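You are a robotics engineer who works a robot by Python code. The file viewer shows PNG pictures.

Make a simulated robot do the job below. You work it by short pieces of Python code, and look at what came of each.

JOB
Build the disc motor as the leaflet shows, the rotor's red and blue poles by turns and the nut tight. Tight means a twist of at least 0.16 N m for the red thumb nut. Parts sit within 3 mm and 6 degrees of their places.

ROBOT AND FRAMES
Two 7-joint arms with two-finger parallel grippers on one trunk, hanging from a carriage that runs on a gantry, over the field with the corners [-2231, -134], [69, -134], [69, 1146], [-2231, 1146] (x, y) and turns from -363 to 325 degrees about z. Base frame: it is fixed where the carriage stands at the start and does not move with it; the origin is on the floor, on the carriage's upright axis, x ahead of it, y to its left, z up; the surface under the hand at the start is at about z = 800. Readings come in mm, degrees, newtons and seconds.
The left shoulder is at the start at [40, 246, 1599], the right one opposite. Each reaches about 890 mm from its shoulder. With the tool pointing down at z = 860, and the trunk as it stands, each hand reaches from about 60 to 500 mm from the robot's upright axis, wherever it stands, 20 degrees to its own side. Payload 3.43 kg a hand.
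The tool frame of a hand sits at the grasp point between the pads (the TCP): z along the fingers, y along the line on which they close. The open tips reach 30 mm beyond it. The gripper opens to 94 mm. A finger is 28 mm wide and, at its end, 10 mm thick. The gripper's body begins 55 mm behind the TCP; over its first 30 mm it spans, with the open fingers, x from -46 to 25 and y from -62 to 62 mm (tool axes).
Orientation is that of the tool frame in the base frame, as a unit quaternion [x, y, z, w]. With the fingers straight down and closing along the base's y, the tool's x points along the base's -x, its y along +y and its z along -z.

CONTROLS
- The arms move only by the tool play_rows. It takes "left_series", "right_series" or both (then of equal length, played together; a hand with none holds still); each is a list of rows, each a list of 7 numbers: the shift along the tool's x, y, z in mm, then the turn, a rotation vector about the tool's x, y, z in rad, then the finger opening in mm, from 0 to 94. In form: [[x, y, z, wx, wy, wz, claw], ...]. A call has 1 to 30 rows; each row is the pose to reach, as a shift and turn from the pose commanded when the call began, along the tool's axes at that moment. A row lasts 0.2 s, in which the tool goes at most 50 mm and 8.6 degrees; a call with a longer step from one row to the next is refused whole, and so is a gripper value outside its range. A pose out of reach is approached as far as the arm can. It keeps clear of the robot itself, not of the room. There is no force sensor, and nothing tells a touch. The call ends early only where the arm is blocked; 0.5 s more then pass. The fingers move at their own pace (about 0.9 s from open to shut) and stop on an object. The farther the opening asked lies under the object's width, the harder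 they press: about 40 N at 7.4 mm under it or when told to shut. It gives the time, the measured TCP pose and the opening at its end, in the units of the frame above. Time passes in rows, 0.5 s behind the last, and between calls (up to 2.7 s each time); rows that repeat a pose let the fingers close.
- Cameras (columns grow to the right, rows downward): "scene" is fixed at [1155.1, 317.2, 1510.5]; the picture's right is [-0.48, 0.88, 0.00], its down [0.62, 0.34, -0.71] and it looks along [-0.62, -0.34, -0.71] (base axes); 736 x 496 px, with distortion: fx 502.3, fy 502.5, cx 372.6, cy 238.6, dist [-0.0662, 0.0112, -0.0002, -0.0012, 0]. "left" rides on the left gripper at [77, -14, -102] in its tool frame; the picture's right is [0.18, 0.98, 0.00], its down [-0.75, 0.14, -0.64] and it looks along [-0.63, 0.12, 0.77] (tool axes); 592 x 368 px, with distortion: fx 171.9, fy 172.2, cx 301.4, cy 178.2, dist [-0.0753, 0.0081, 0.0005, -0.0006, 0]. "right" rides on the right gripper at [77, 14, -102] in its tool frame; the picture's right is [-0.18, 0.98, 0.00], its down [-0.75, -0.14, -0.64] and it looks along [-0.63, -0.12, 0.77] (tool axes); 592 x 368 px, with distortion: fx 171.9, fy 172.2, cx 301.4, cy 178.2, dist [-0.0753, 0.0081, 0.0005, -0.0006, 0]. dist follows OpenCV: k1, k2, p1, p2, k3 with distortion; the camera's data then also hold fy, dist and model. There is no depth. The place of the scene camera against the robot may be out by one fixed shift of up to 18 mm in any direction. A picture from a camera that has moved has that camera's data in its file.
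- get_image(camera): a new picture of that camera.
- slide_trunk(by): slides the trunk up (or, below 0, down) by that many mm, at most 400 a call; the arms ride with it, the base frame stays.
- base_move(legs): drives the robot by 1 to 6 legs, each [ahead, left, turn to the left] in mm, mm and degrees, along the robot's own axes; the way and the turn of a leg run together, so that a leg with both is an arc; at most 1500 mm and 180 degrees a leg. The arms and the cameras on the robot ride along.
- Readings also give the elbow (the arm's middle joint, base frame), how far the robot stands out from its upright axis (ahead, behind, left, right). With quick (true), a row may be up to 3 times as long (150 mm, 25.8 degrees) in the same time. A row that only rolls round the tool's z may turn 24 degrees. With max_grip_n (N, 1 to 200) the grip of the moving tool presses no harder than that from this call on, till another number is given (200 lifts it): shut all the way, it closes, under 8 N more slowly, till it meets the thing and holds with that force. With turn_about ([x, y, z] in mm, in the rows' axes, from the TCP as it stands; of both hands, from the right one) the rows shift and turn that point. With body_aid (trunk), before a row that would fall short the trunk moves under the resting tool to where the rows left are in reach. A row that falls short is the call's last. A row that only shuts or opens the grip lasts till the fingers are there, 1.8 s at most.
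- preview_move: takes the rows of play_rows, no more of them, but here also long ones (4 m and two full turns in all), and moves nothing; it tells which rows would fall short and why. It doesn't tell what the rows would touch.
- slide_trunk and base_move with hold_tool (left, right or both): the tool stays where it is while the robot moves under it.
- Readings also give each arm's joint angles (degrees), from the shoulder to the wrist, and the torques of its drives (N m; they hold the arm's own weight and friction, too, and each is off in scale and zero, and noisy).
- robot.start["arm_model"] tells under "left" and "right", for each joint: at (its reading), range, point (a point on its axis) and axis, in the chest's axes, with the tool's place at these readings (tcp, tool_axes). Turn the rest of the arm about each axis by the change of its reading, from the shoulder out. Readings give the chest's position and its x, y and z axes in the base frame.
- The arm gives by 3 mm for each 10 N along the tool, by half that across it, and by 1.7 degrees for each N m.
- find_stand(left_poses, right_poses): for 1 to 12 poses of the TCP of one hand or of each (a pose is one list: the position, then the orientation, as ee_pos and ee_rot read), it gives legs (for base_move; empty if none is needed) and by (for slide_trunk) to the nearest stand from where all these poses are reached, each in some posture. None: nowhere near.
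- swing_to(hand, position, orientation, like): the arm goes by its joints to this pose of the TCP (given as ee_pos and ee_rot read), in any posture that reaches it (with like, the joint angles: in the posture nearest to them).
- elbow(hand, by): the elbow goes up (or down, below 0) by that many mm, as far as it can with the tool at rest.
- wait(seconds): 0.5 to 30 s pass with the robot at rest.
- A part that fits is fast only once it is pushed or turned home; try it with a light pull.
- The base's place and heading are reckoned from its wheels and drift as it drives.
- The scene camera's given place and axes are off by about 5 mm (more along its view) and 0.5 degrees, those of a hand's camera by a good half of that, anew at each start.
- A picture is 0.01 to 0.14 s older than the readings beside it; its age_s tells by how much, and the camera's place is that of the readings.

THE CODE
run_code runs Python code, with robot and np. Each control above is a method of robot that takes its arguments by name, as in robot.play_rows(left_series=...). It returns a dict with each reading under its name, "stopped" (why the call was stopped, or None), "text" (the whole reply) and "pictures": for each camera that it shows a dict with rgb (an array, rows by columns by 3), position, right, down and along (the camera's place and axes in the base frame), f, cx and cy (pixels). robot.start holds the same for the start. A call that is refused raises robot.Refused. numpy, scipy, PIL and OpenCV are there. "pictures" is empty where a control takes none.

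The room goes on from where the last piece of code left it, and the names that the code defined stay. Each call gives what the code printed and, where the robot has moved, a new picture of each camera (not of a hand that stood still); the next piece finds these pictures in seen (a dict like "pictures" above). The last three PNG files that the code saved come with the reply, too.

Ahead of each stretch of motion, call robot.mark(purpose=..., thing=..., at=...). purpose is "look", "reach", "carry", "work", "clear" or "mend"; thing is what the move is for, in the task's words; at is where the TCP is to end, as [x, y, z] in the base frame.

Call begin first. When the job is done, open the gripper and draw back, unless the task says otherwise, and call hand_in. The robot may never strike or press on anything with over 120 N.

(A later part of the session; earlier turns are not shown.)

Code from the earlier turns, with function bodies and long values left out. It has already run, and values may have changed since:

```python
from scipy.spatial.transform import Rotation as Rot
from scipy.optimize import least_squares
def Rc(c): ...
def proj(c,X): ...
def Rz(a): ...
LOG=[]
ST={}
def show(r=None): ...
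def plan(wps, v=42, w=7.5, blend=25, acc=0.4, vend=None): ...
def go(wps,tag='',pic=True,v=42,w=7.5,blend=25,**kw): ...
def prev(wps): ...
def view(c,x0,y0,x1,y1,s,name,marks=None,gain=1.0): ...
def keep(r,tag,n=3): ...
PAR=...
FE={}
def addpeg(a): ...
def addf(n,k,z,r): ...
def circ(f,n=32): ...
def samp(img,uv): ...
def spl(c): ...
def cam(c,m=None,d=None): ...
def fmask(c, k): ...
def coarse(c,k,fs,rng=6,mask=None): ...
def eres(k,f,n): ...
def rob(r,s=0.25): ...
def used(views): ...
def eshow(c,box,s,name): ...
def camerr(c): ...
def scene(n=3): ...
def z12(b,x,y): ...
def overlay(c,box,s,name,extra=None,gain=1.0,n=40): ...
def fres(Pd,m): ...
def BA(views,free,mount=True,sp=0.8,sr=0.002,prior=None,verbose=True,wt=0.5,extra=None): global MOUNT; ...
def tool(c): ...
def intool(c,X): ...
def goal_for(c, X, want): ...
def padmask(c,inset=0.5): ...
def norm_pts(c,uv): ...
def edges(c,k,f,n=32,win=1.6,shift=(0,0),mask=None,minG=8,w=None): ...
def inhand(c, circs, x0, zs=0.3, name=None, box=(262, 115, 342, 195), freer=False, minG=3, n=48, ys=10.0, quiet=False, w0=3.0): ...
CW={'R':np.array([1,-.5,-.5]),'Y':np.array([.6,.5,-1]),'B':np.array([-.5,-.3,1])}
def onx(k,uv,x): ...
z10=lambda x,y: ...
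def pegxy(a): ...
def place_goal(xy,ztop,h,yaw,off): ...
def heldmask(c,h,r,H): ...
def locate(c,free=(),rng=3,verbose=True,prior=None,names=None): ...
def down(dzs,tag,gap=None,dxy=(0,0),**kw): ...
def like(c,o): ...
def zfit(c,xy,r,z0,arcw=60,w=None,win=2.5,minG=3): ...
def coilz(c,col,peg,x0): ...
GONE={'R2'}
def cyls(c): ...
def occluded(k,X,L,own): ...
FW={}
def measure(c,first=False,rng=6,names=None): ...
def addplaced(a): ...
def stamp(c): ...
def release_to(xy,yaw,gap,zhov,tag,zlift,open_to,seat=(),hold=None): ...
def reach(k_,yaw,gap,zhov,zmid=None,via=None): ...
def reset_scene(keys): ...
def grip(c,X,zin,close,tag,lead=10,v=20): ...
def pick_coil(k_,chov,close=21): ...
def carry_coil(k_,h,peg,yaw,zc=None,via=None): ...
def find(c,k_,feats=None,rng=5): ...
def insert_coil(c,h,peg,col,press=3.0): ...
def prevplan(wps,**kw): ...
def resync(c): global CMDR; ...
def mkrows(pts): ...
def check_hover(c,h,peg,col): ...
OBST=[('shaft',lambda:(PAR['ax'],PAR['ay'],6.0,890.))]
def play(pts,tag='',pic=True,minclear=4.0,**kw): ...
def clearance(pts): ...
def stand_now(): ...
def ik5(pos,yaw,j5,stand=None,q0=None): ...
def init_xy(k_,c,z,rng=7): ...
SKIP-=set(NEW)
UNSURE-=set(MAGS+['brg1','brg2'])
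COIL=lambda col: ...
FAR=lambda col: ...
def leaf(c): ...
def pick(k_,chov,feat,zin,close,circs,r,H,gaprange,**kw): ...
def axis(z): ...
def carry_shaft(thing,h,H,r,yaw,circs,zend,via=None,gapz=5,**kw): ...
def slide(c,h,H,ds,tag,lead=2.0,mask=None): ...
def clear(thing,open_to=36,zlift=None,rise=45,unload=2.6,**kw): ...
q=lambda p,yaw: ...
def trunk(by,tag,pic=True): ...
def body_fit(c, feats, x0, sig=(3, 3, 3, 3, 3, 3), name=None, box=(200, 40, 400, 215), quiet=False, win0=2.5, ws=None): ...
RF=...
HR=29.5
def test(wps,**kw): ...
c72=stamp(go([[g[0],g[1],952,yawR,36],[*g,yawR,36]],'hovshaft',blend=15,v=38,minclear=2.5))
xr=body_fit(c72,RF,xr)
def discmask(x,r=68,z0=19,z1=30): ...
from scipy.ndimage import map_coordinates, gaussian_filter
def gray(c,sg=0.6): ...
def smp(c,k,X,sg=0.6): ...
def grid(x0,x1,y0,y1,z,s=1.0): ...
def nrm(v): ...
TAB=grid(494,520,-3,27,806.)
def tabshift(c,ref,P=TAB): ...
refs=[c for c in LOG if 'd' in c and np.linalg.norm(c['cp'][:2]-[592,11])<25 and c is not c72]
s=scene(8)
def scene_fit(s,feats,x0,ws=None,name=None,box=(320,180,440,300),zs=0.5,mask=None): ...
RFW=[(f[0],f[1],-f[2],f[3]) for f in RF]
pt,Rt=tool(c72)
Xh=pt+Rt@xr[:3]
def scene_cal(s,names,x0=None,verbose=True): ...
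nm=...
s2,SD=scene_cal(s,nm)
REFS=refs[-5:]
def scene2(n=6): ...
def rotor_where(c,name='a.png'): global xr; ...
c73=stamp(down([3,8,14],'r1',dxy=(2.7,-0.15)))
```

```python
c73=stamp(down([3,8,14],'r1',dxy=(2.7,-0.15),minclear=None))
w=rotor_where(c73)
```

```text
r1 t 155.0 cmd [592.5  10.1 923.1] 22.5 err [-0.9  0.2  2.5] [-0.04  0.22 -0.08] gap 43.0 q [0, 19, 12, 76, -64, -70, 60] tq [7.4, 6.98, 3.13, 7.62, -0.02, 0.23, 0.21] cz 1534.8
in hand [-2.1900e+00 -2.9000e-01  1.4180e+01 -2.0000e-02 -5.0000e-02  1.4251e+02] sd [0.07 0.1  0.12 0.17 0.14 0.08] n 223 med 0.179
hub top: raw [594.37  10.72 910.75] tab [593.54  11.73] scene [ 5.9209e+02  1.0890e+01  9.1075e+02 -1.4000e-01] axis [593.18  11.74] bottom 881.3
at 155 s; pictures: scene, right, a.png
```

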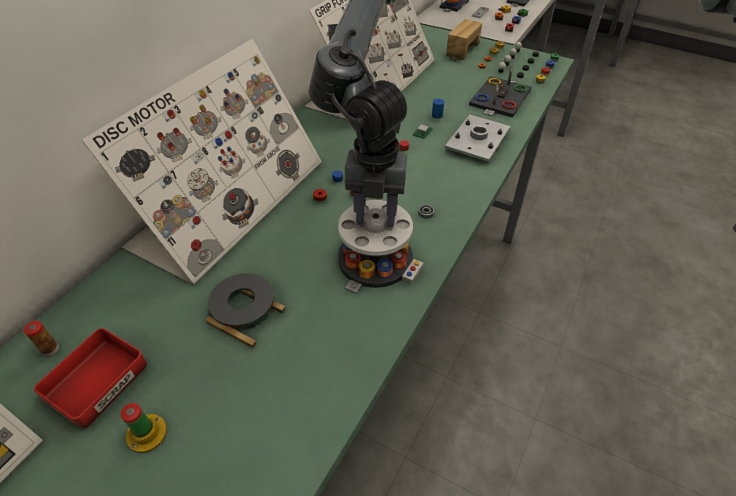

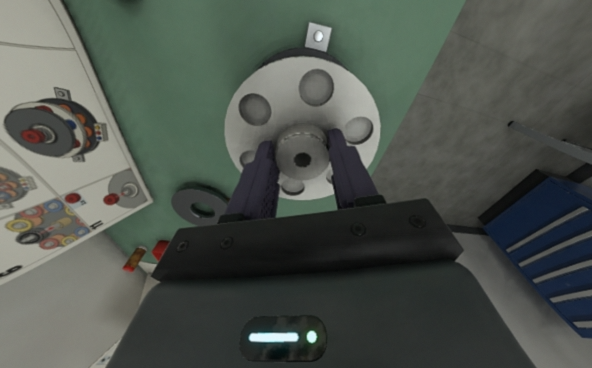

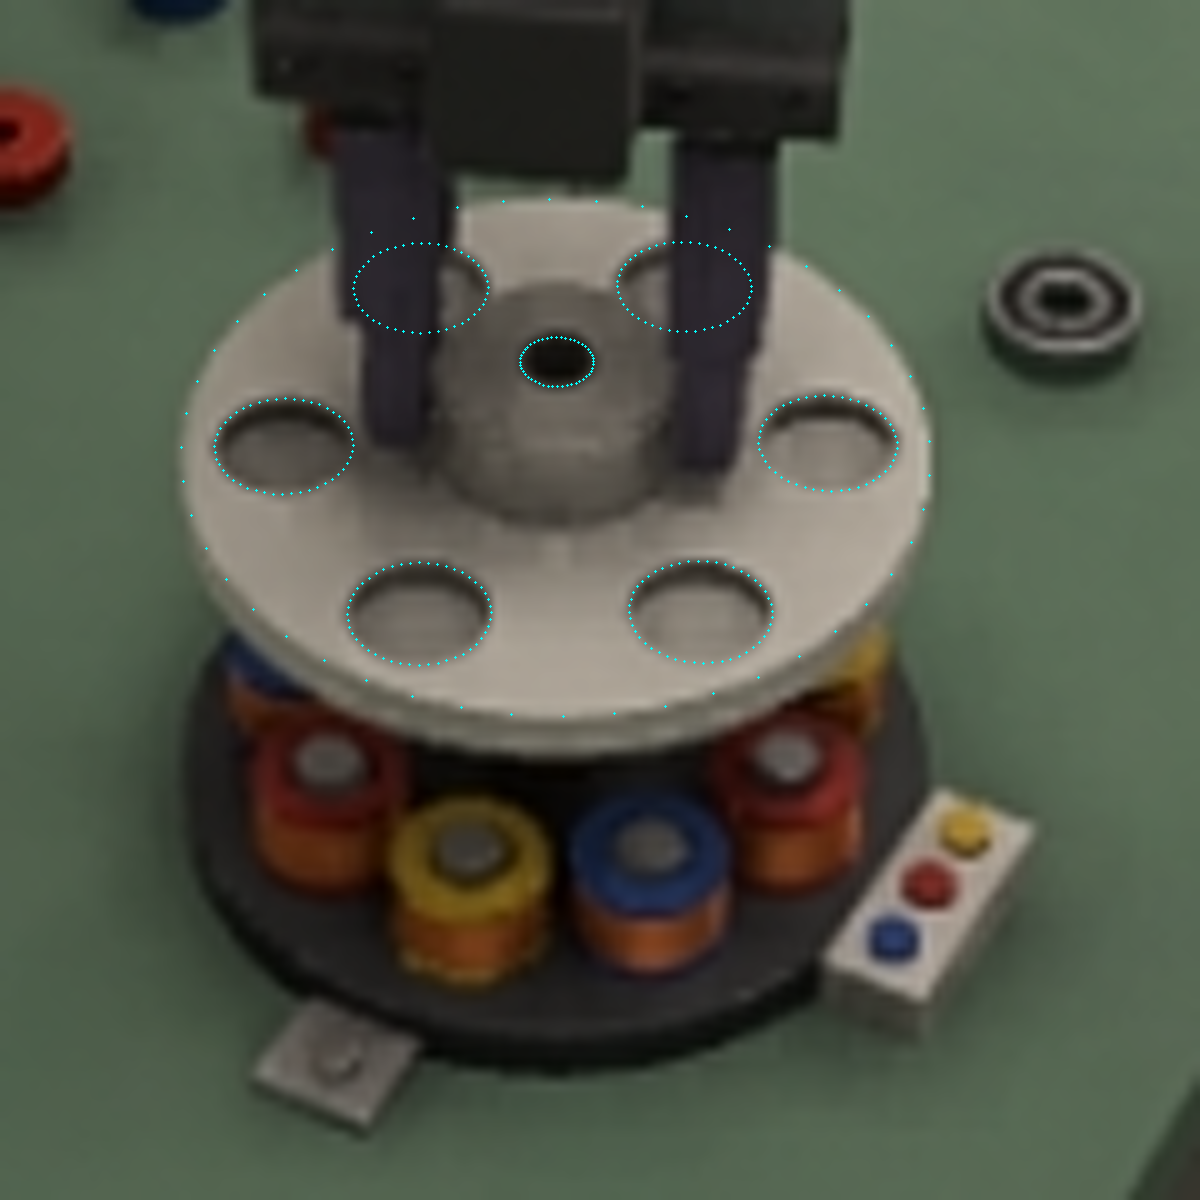

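```python
c74=stamp(down([4,9,14,18],'r2',dxy=(-0.3,0),minclear=None))
w=rotor_where(c74)
```

```text
r2 t 156.1 cmd [592.2  10.1 905.1] 22.5 err [-0.1  1.5  2.5] [-0.02  0.11 -0.08] gap 43.0 q [0, 20, 8, 73, -58, -66, 58] tq [7.36, 6.82, 2.71, 7.26, 0.0, 0.27, 0.22] cz 1534.8
in hand [-2.180e+00 -2.900e-01  1.416e+01 -2.000e-02 -5.000e-02  1.425e+02] sd [0.07 0.1  0.12 0.17 0.15 0.09] n 221 med 0.178
hub top: raw [594.13  12.02 892.97] tab [593.65  11.9 ] scene [ 5.9306e+02  1.1570e+01  8.9297e+02 -2.8000e-01] axis [593.18  11.74] bottom 863.5
at 156 s; pictures: scene, right, a.png
```

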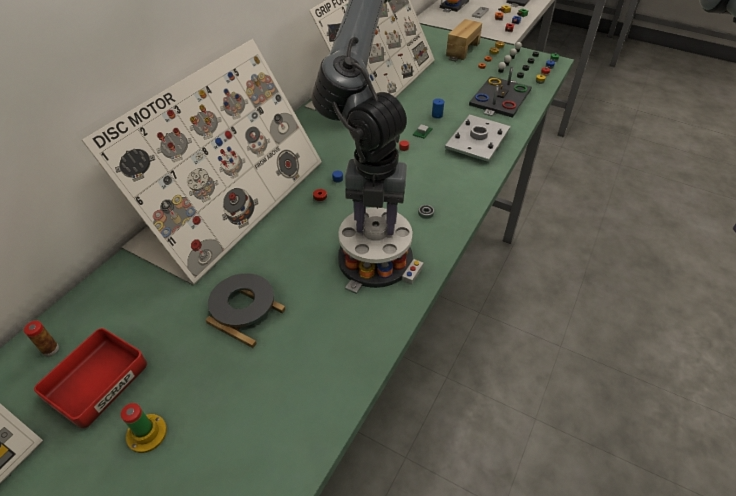

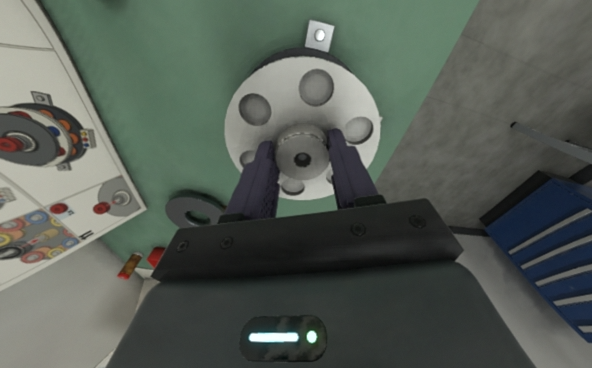

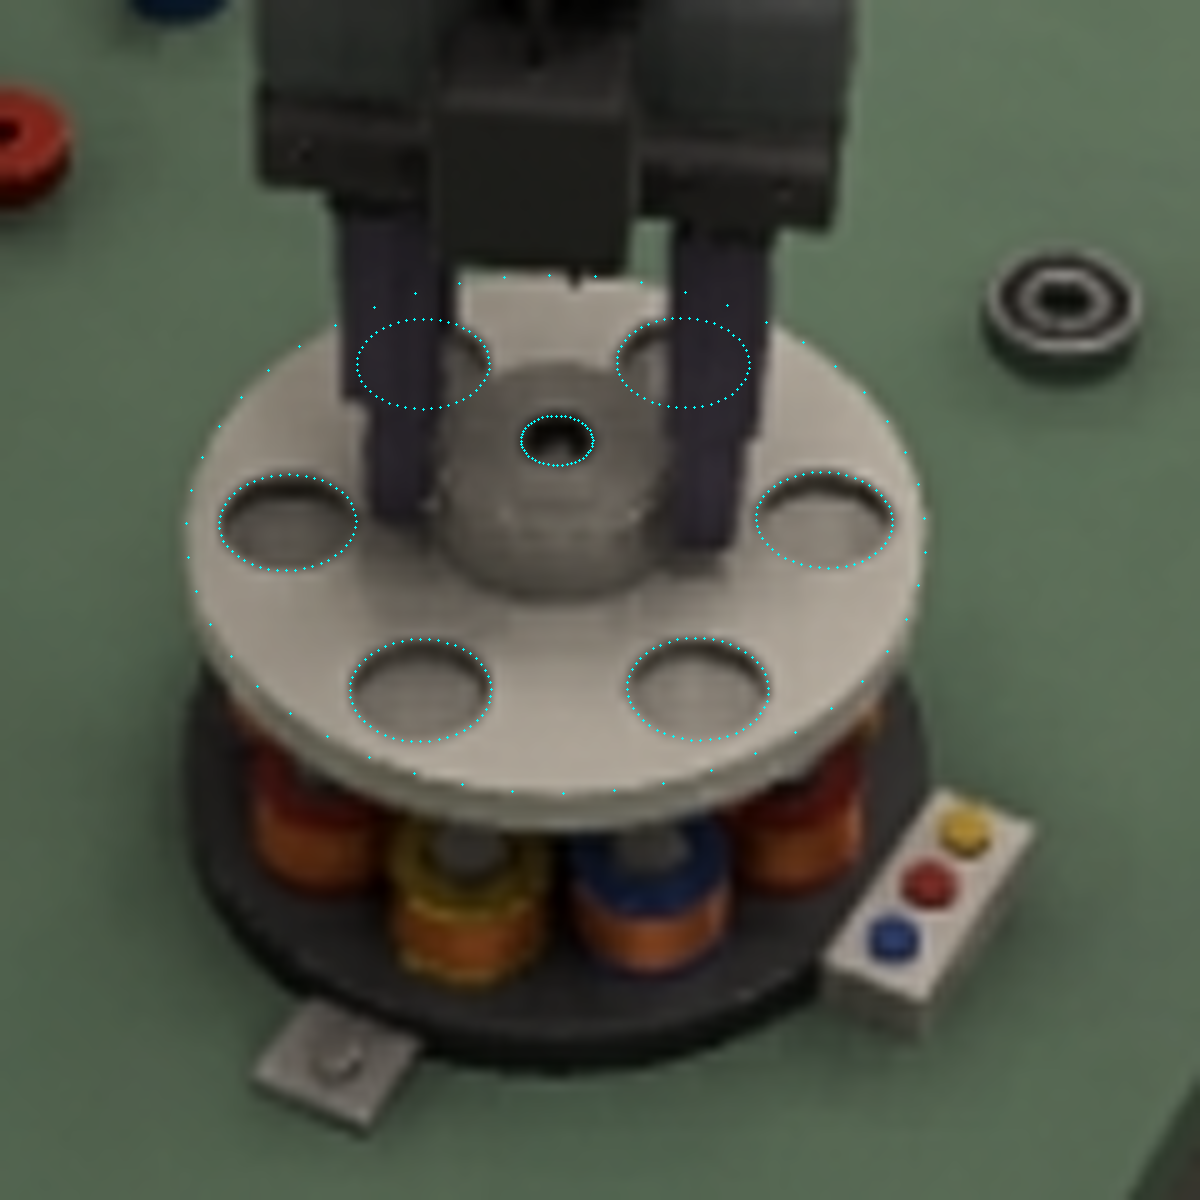

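```python
c75=stamp(down([5,11,16,19.5,22],'r3',dxy=(-0.3,-0.1),minclear=None))
w=rotor_where(c75)
```

```text
r3 t 157.5 cmd [591.9  10.  883.1] 22.5 err [ 0.3 -0.1  4.2] [-0.02  0.11 -0.08] gap 43.0 q [1, 22, 4, 70, -52, -62, 54] tq [7.92, 6.77, 2.92, 6.91, 0.1, 0.18, 0.17] cz 1534.8
in hand [-2.1300e+00 -3.1000e-01  1.4200e+01 -7.0000e-02 -1.5000e-01  1.4248e+02] sd [0.07 0.12 0.13 0.2  0.15 0.09] n 219 med 0.174
hub top: raw [592.74  10.68 870.43] tab [593.09  11.11] scene [ 5.9177e+02  1.0470e+01  8.7043e+02 -2.0000e-01] axis [593.18  11.74] bottom 840.9
at 157 s; pictures: scene, right, a.png
```

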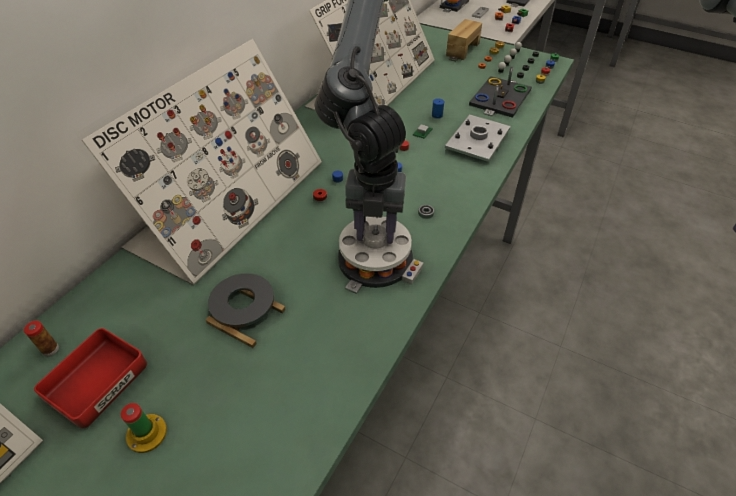

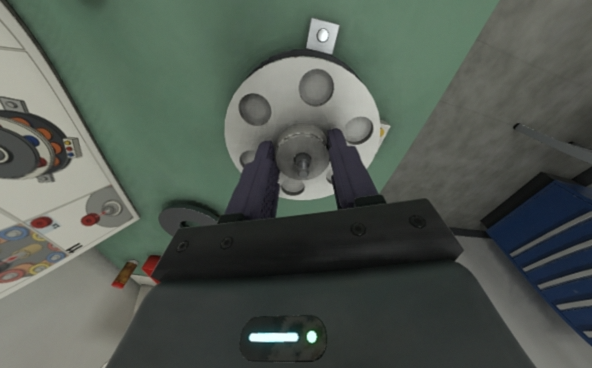

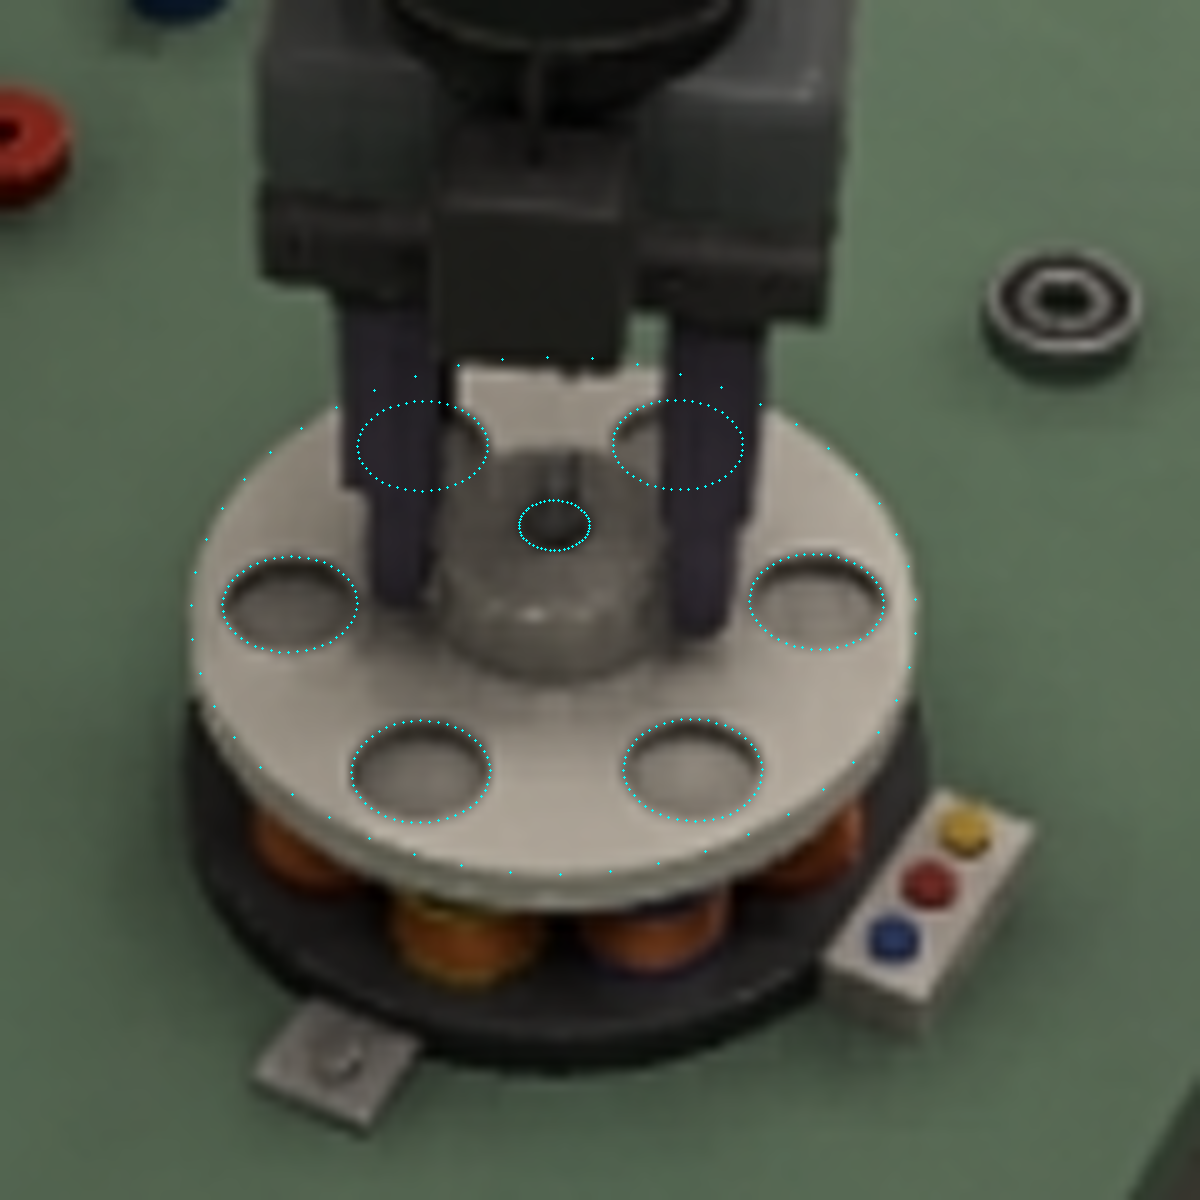

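```python
def rotor_z(s,z0,a0=0,name=None,feats=None,ws=None):
    feats=RFW if feats is None else feats
    x=np.array([PAR['ax'],PAR['ay'],z0,a0])
    xs=scene_fit(s,feats,x,zs=0.02,ws=ws,name=name)
    v=np.array(s['position'])-xs[:3]; v=v/v[2]; t=((axis(0)[:2]-xs[:2])@v[:2])/(v[:2]@v[:2])
    print('on axis: z',round(xs[2]+t,2),'side',(xs[:2]+t*v[:2]-axis(0)[:2]).round(2),'angle',round(xs[3],2)); return xs[2]+t,xs[3]
rotor_z(scene2(),871.5)
robot.mark(purpose='work',thing='white rotor',at=[593,12,880])
c76=stamp(down([2,3.5,5],'r4',dxy=(0,0.3),minclear=None))
w=rotor_where(c76); rotor_z(scene2(),868)
```

```text
on axis: z 872.31 side [ 0.21 -0.39] angle -0.21
r4 t 158.4 cmd [591.9  10.3 878.1] 22.5 err [1.6 0.7 4.2] [-0.04  0.22  0.03] gap 43.0 q [1, 22, 4, 69, -51, -62, 54] tq [6.94, 5.84, 2.79, 5.22, 0.14, 0.19, 0.26] cz 1534.9
in hand [-2.1600e+00 -2.3000e-01  1.4200e+01  7.0000e-02 -1.0000e-01  1.4249e+02] sd [0.07 0.12 0.12 0.2  0.15 0.09] n 220 med 0.163
hub top: raw [593.6   11.88 867.21] tab [593.57  11.41] scene [ 5.9269e+02  1.0800e+01  8.6721e+02 -1.0000e-01] axis [593.18  11.74] bottom 837.7
on axis: z 868.13 side [ 0.28 -0.51] angle -0.11
at 158 s; pictures: scene, right, a.png
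```

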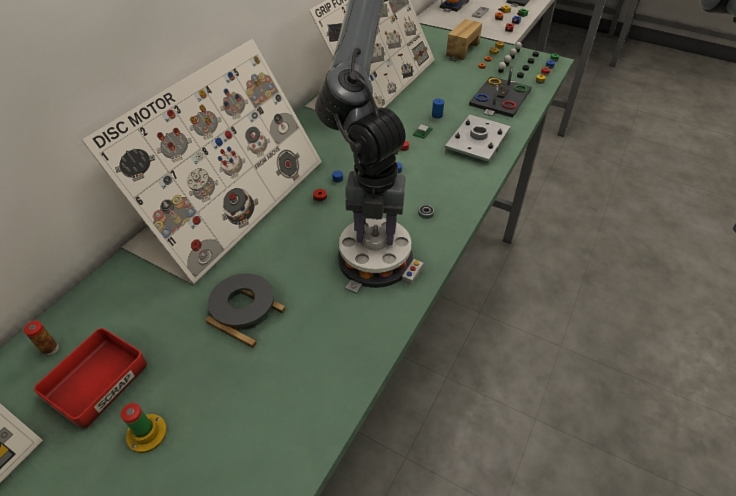

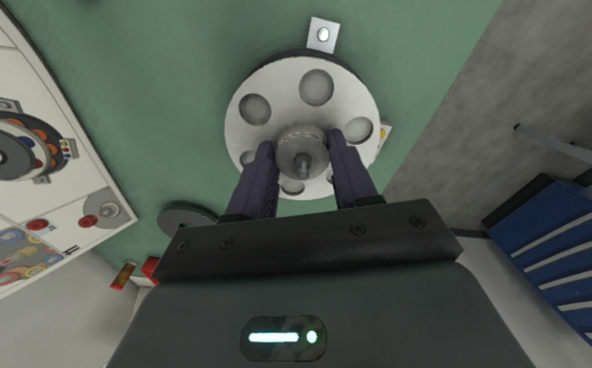

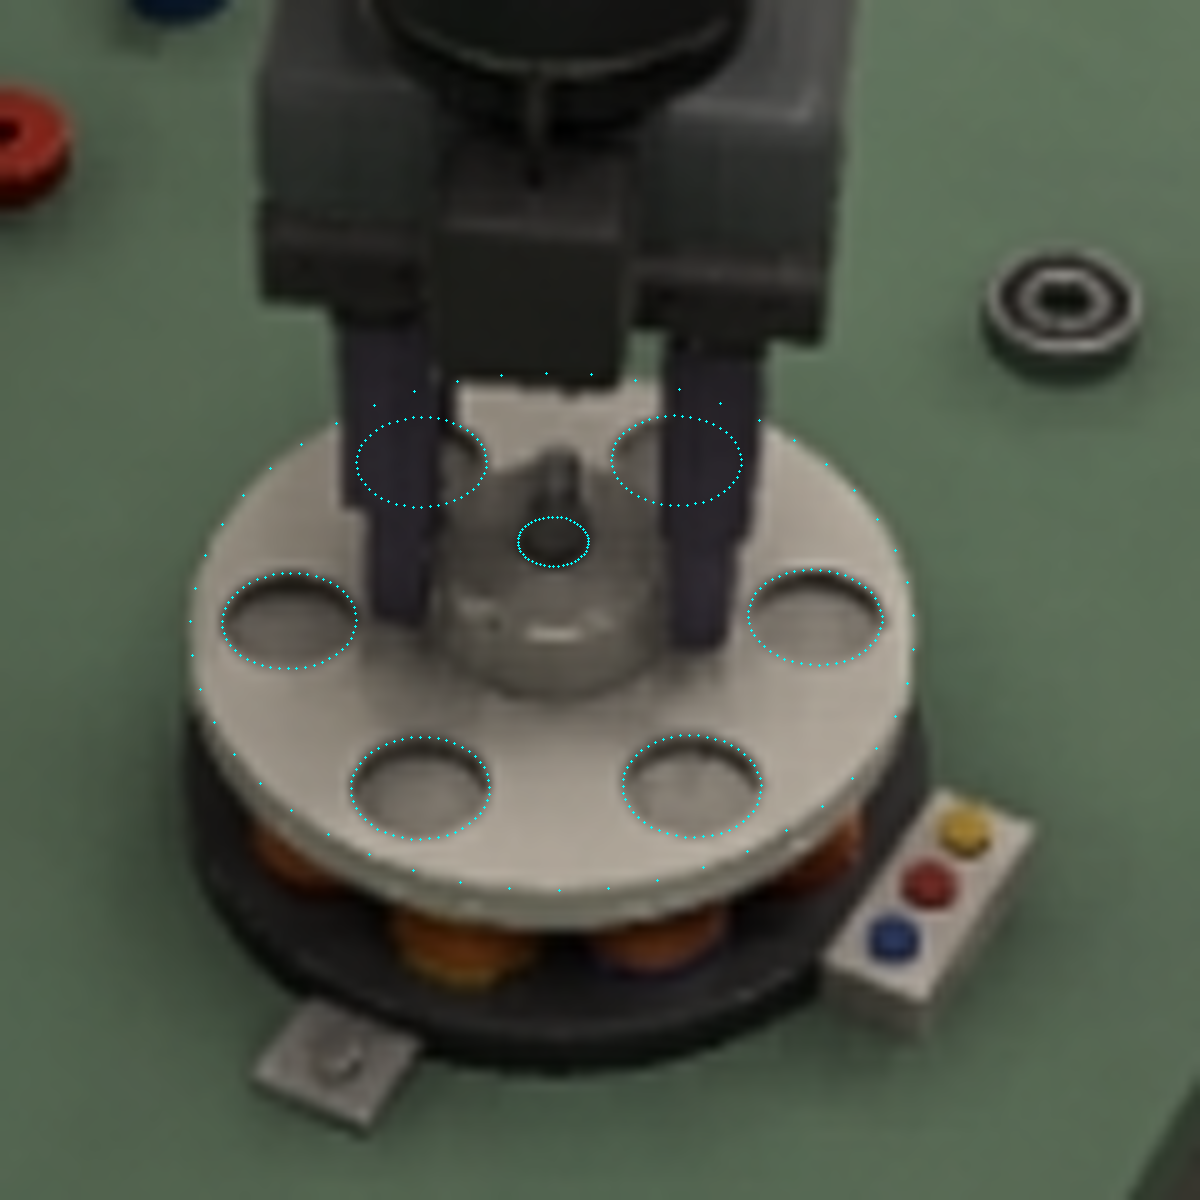

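```python
c77=stamp(down([1.3,2.5],'r5',minclear=None))
w=rotor_where(c77,None); rotor_z(scene2(),868)
```

```text
r5 t 158.9 cmd [591.9  10.3 875.6] 22.5 err [1.7 0.7 6.7] [-0.16  0.2   0.03] gap 43.0 q [1, 22, 4, 68, -51, -62, 54] tq [6.06, 5.84, 2.65, 3.41, 0.96, 0.38, 0.21] cz 1535.0
in hand [-2.160e+00 -2.200e-01  1.424e+01  1.000e-01 -1.200e-01  1.425e+02] sd [0.08 0.12 0.13 0.2  0.15 0.09] n 221 med 0.184
hub top: raw [593.68  11.93 867.2 ] tab [593.87  11.47] scene [ 5.9292e+02  1.0910e+01  8.6720e+02 -6.0000e-02] axis [593.18  11.74] bottom 837.7
on axis: z 867.87 side [ 0.29 -0.53] angle -0.07
at 159 s; pictures: scene
```

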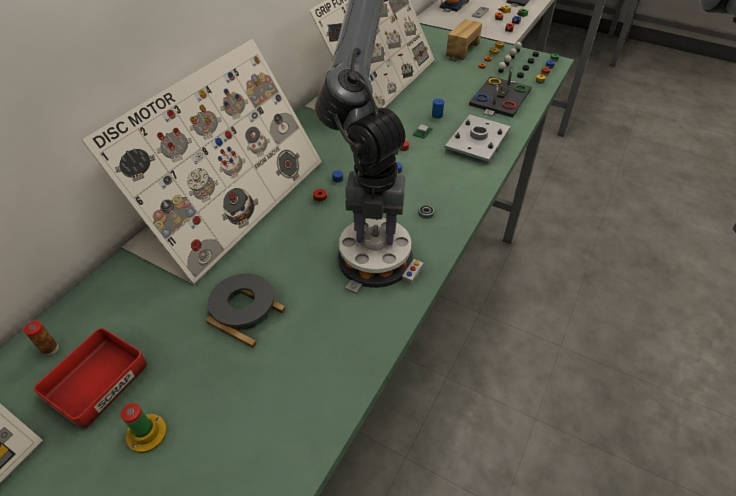

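```python
HELD=None
PAR.update(rotx=PAR['ax']+0.2,roty=PAR['ay']-0.3,zh=867.9,zd=848.1,ra=-0.07,rhub=21.7)
def pock(i,P=None):
    P=PAR if P is None else P; a=np.radians(P['ra']+60*i); return np.array([P['rotx']+P['Rk']*np.cos(a),P['roty']+P['Rk']*np.sin(a)])
FE['rot.o']=lambda P:(P['rotx'],P['roty'],P['zd'],P['rrd'])
for i in range(6): FE['rot.k%d'%i]=(lambda P,i=i:(*pock(i,P),P['zd'],P['rk']))
SKIP|={n for n in FE if n[0]=='C' or (n[0]=='p' and n[1].isdigit())}|{'plate'}
PLACED={}
def stamp(c):
    c['gone']=set(GONE); c['skip']=set(SKIP); c['have']=set(FE)
    c['occ']=[('rot',PAR['rotx'],PAR['roty'],66.1,838.4,PAR['zd']),('hub',PAR['rotx'],PAR['roty'],21.7,848,PAR['zh'])]+[('M%d'%i,*pock(i),12,848,857.3) for i in PLACED]
    return c
clear('white rotor',open_to=56,zlift=927,unload=3.4,minclear=None)
c78=stamp(keep(ST,'rotor on'))
locate(c78,['rotx','roty','ra','zd'],prior={'rotx':0.4,'roty':0.4,'ra':3,'zd':0.5})
print({n:len(e['uv']) for n,e in c78['E'].items()})
overlay(c78,(170,0,430,200),5,'a.png'); rotor_z(scene2(),868,name='b.png')
```

```text
clear t 160.9 cmd [591.9  10.3 927. ] 22.5 err [-0.5 -0.9  2.9] [0.11 0.02 0.03] gap 56.1 q [0, 18, 13, 77, -65, -70, 61] tq [7.49, 5.11, 2.4, 7.0, -0.14, 0.13, 0.26] cz 1534.8
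rotx=593.50(0.24) roty=11.36(0.24) ra=-0.03(0.14) zd=847.82(0.39)
  rotor on d [ 0.48 -0.55  0.13] [-0.03 -0.08 -0.03] n 255 med 0.117 tcp-cmd [-1.59 -0.6   2.48] [ 0.1  -0.01  0.05]
{'ty': 12, 'tr': 7, 'rot.o': 72, 'rot.k0': 30, 'rot.k1': 15, 'rot.k2': 32, 'rot.k3': 32, 'rot.k4': 32, 'rot.k5': 22}
on axis: z 867.7 side [ 0.27 -0.49] angle -0.12
at 161 s; pictures: scene, right, a.png, b.png
```

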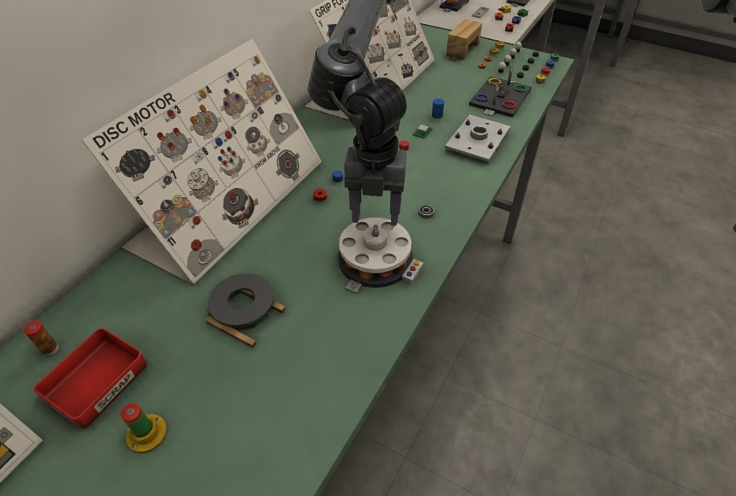

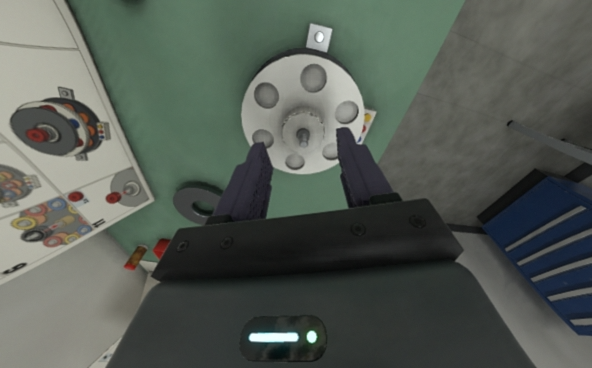

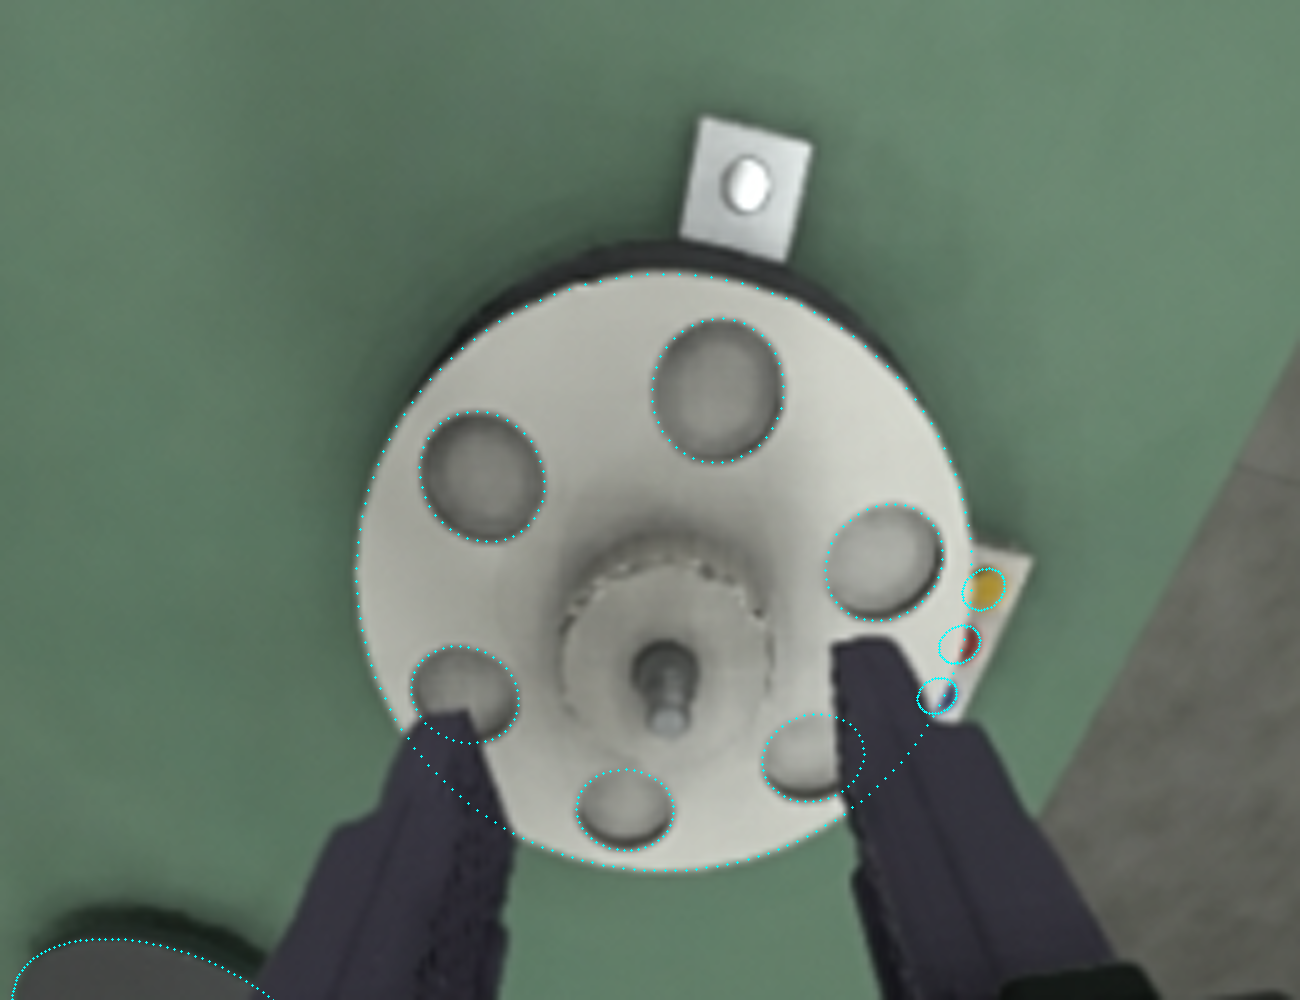

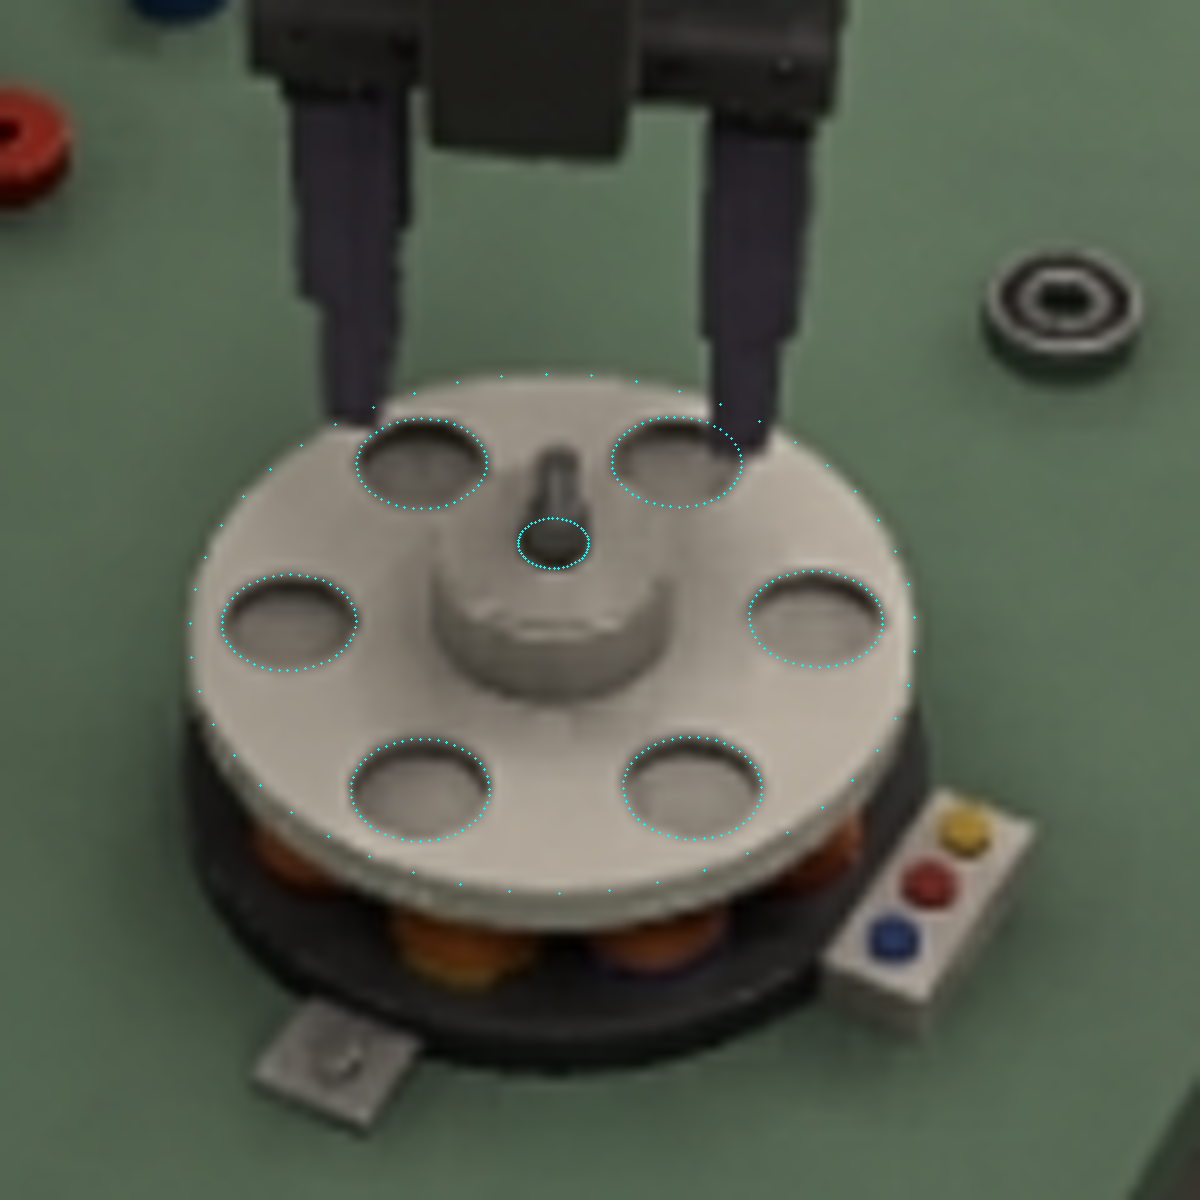

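```python
OBST+= [('hub',lambda:(PAR['rotx'],PAR['roty'],21.7,PAR['zh'])),('disc',lambda:(PAR['rotx'],PAR['roty'],66.2,PAR['zd']))]
print(FW.get('mr1.o'),FW.get('mb1.o'),UNSURE)
robot.mark(purpose='reach',thing='red magnet',at=[PAR['mr1x'],PAR['mr1y'],840])
c79=reach('mr1',20,38,866,zmid=905,via=[[545,-30,925,21,38]])
find(c79,'mr1')
overlay(c79,(120,0,480,220),4,'a.png');None
```

```text
None None set()
hovmr1 t 163.0 cmd [ 445.6 -118.5  864.5] 20.0 err [0.  1.2 2.5] [ 0.02 -0.11  0.04] gap 38.0 q [-31, 22, 14, 90, -45, -52, 50] tq [-2.69, 6.11, 3.71, 5.77, -0.02, 0.09, 0.33] cz 1534.8
brg2x=430.58(0.31) brg2y=41.71(0.35) mb1x=423.83(0.25) mb1y=-177.35(0.26) mb2x=372.78(0.24) mb2y=-137.06(0.25) mr1x=447.49(0.28) mr1y=-117.41(0.28) nutx=496.92(0.32) nuty=-175.93(0.29)
  hovmr1 d [-0.89  0.14 -0.15] [-0.01  0.07  0.01] n 199 med 0.209 tcp-cmd [-1.88  1.95  2.2 ] [ 0.02 -0.03 -0.  ]
mr1 {'mr1.o': 30} moved [0.59 0.1 ] in tool [-3.23 -2.09 49.18]
med 0.16
at 163 s; pictures: scene, right, a.png
```

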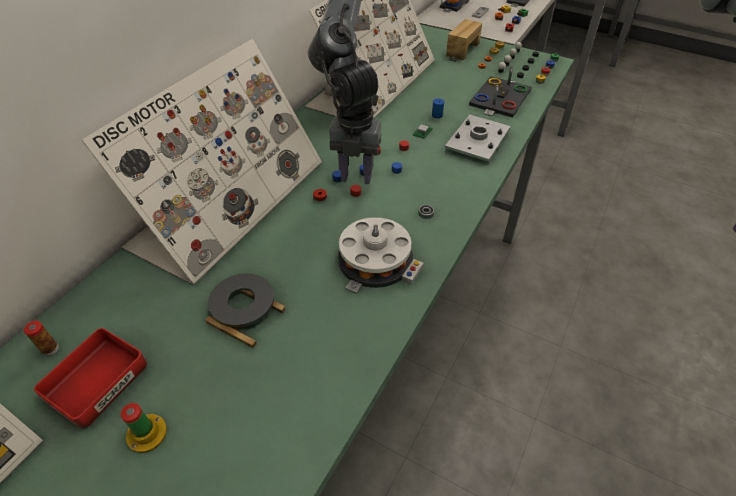

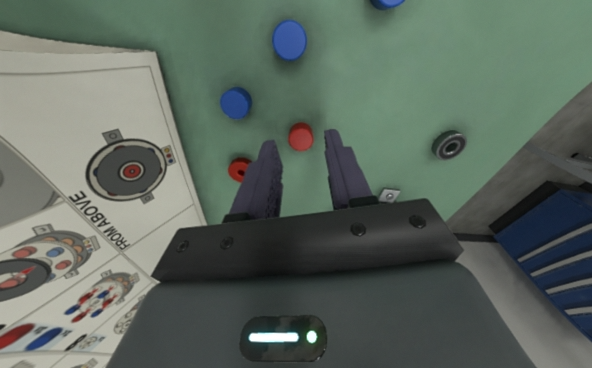

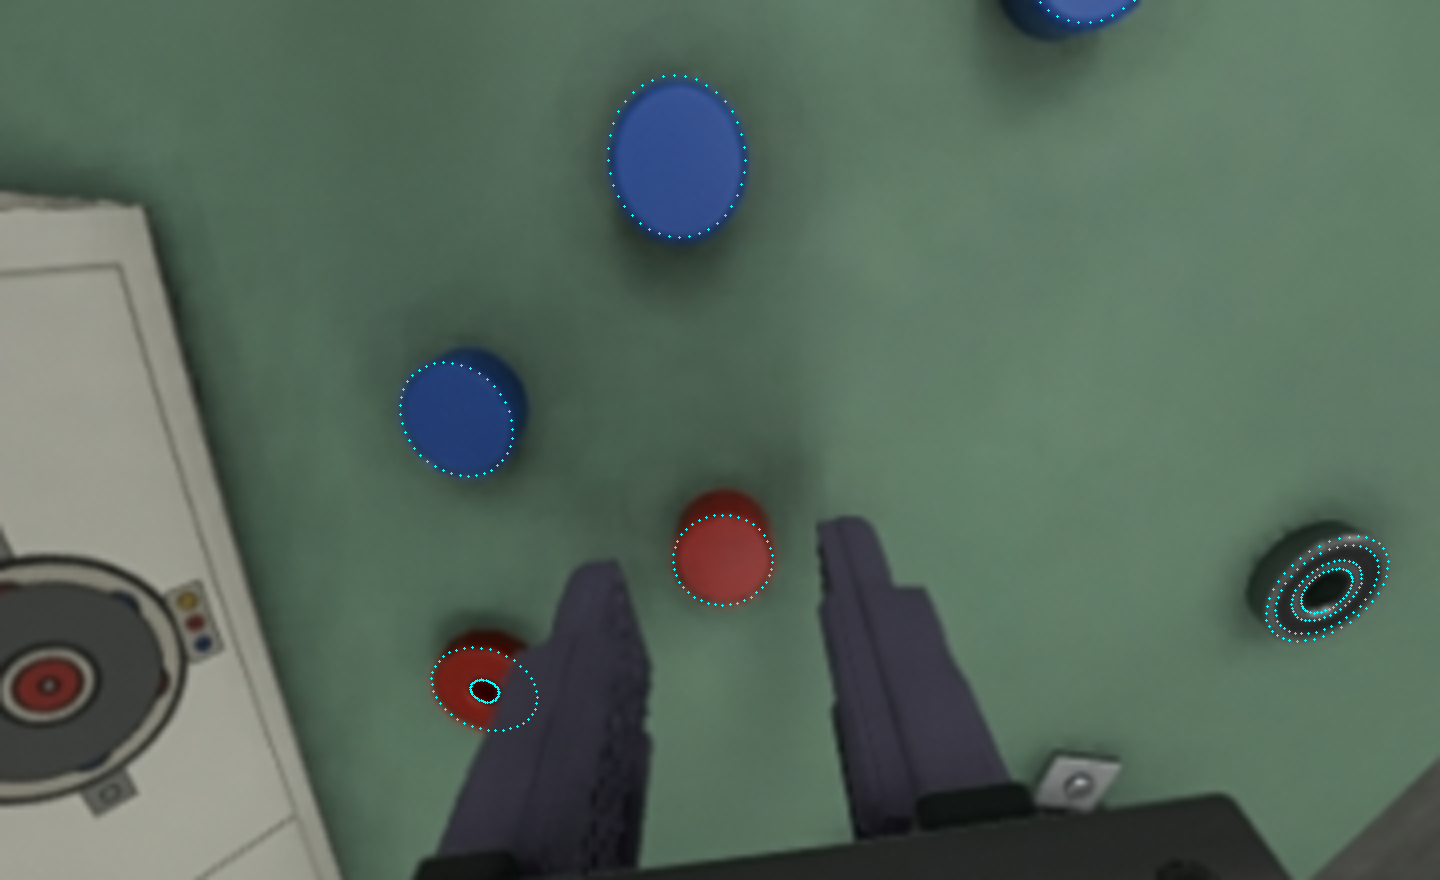

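```python
c80=grip(c79,FE['mr1.o'](PAR),22.6,18.5,'gripmr1'); GONE.add('mr1'); stamp(c80)
c80['extra_mask']=heldmask(c80,[0,0,22.6],12,15)
locate(c80); e=intool(c80,FE['mr1.o'](PAR)); print('expected',e.round(2))
view(c80,262,115,342,195,12,'a.png',gain=1.5)
def MC(k_):
    w=-CW['R'] if k_[1]=='r' else -CW['B']
    return [(0.8,12.0,[(130,230)],w),(14.2,12.0,[(-55,55)],w)]
h=inhand(c80,MC('mr1'),[e[0],0.0,e[2]],0.3,'b.png',ys=0.4,freer=True)
```

```text
gripmr1 t 164.9 cmd [ 449.4 -119.4  837.9] 20.0 err [-0.2  1.3  1.9] [ 0.02 -0.11  0.04] gap 22.7 q [-28, 22, 11, 83, -40, -50, 46] tq [-1.37, 6.23, 3.51, 5.03, -0.21, 0.16, 0.17] cz 1534.8

  gripmr1 d [0.6  0.24 0.7 ] [ 0.09 -0.   -0.02] n 185 med 0.195 tcp-cmd [-0.06  1.72  2.5 ] [0.07 0.08 0.  ]
expected [ 1.6  0.8 22.9]
in hand [ 1.61 -0.2  22.89] dr [-0.03 -0.25] n [13, 14] med [0.12, 0.27]
at 165 s; pictures: scene, right, a.png, b.png
```

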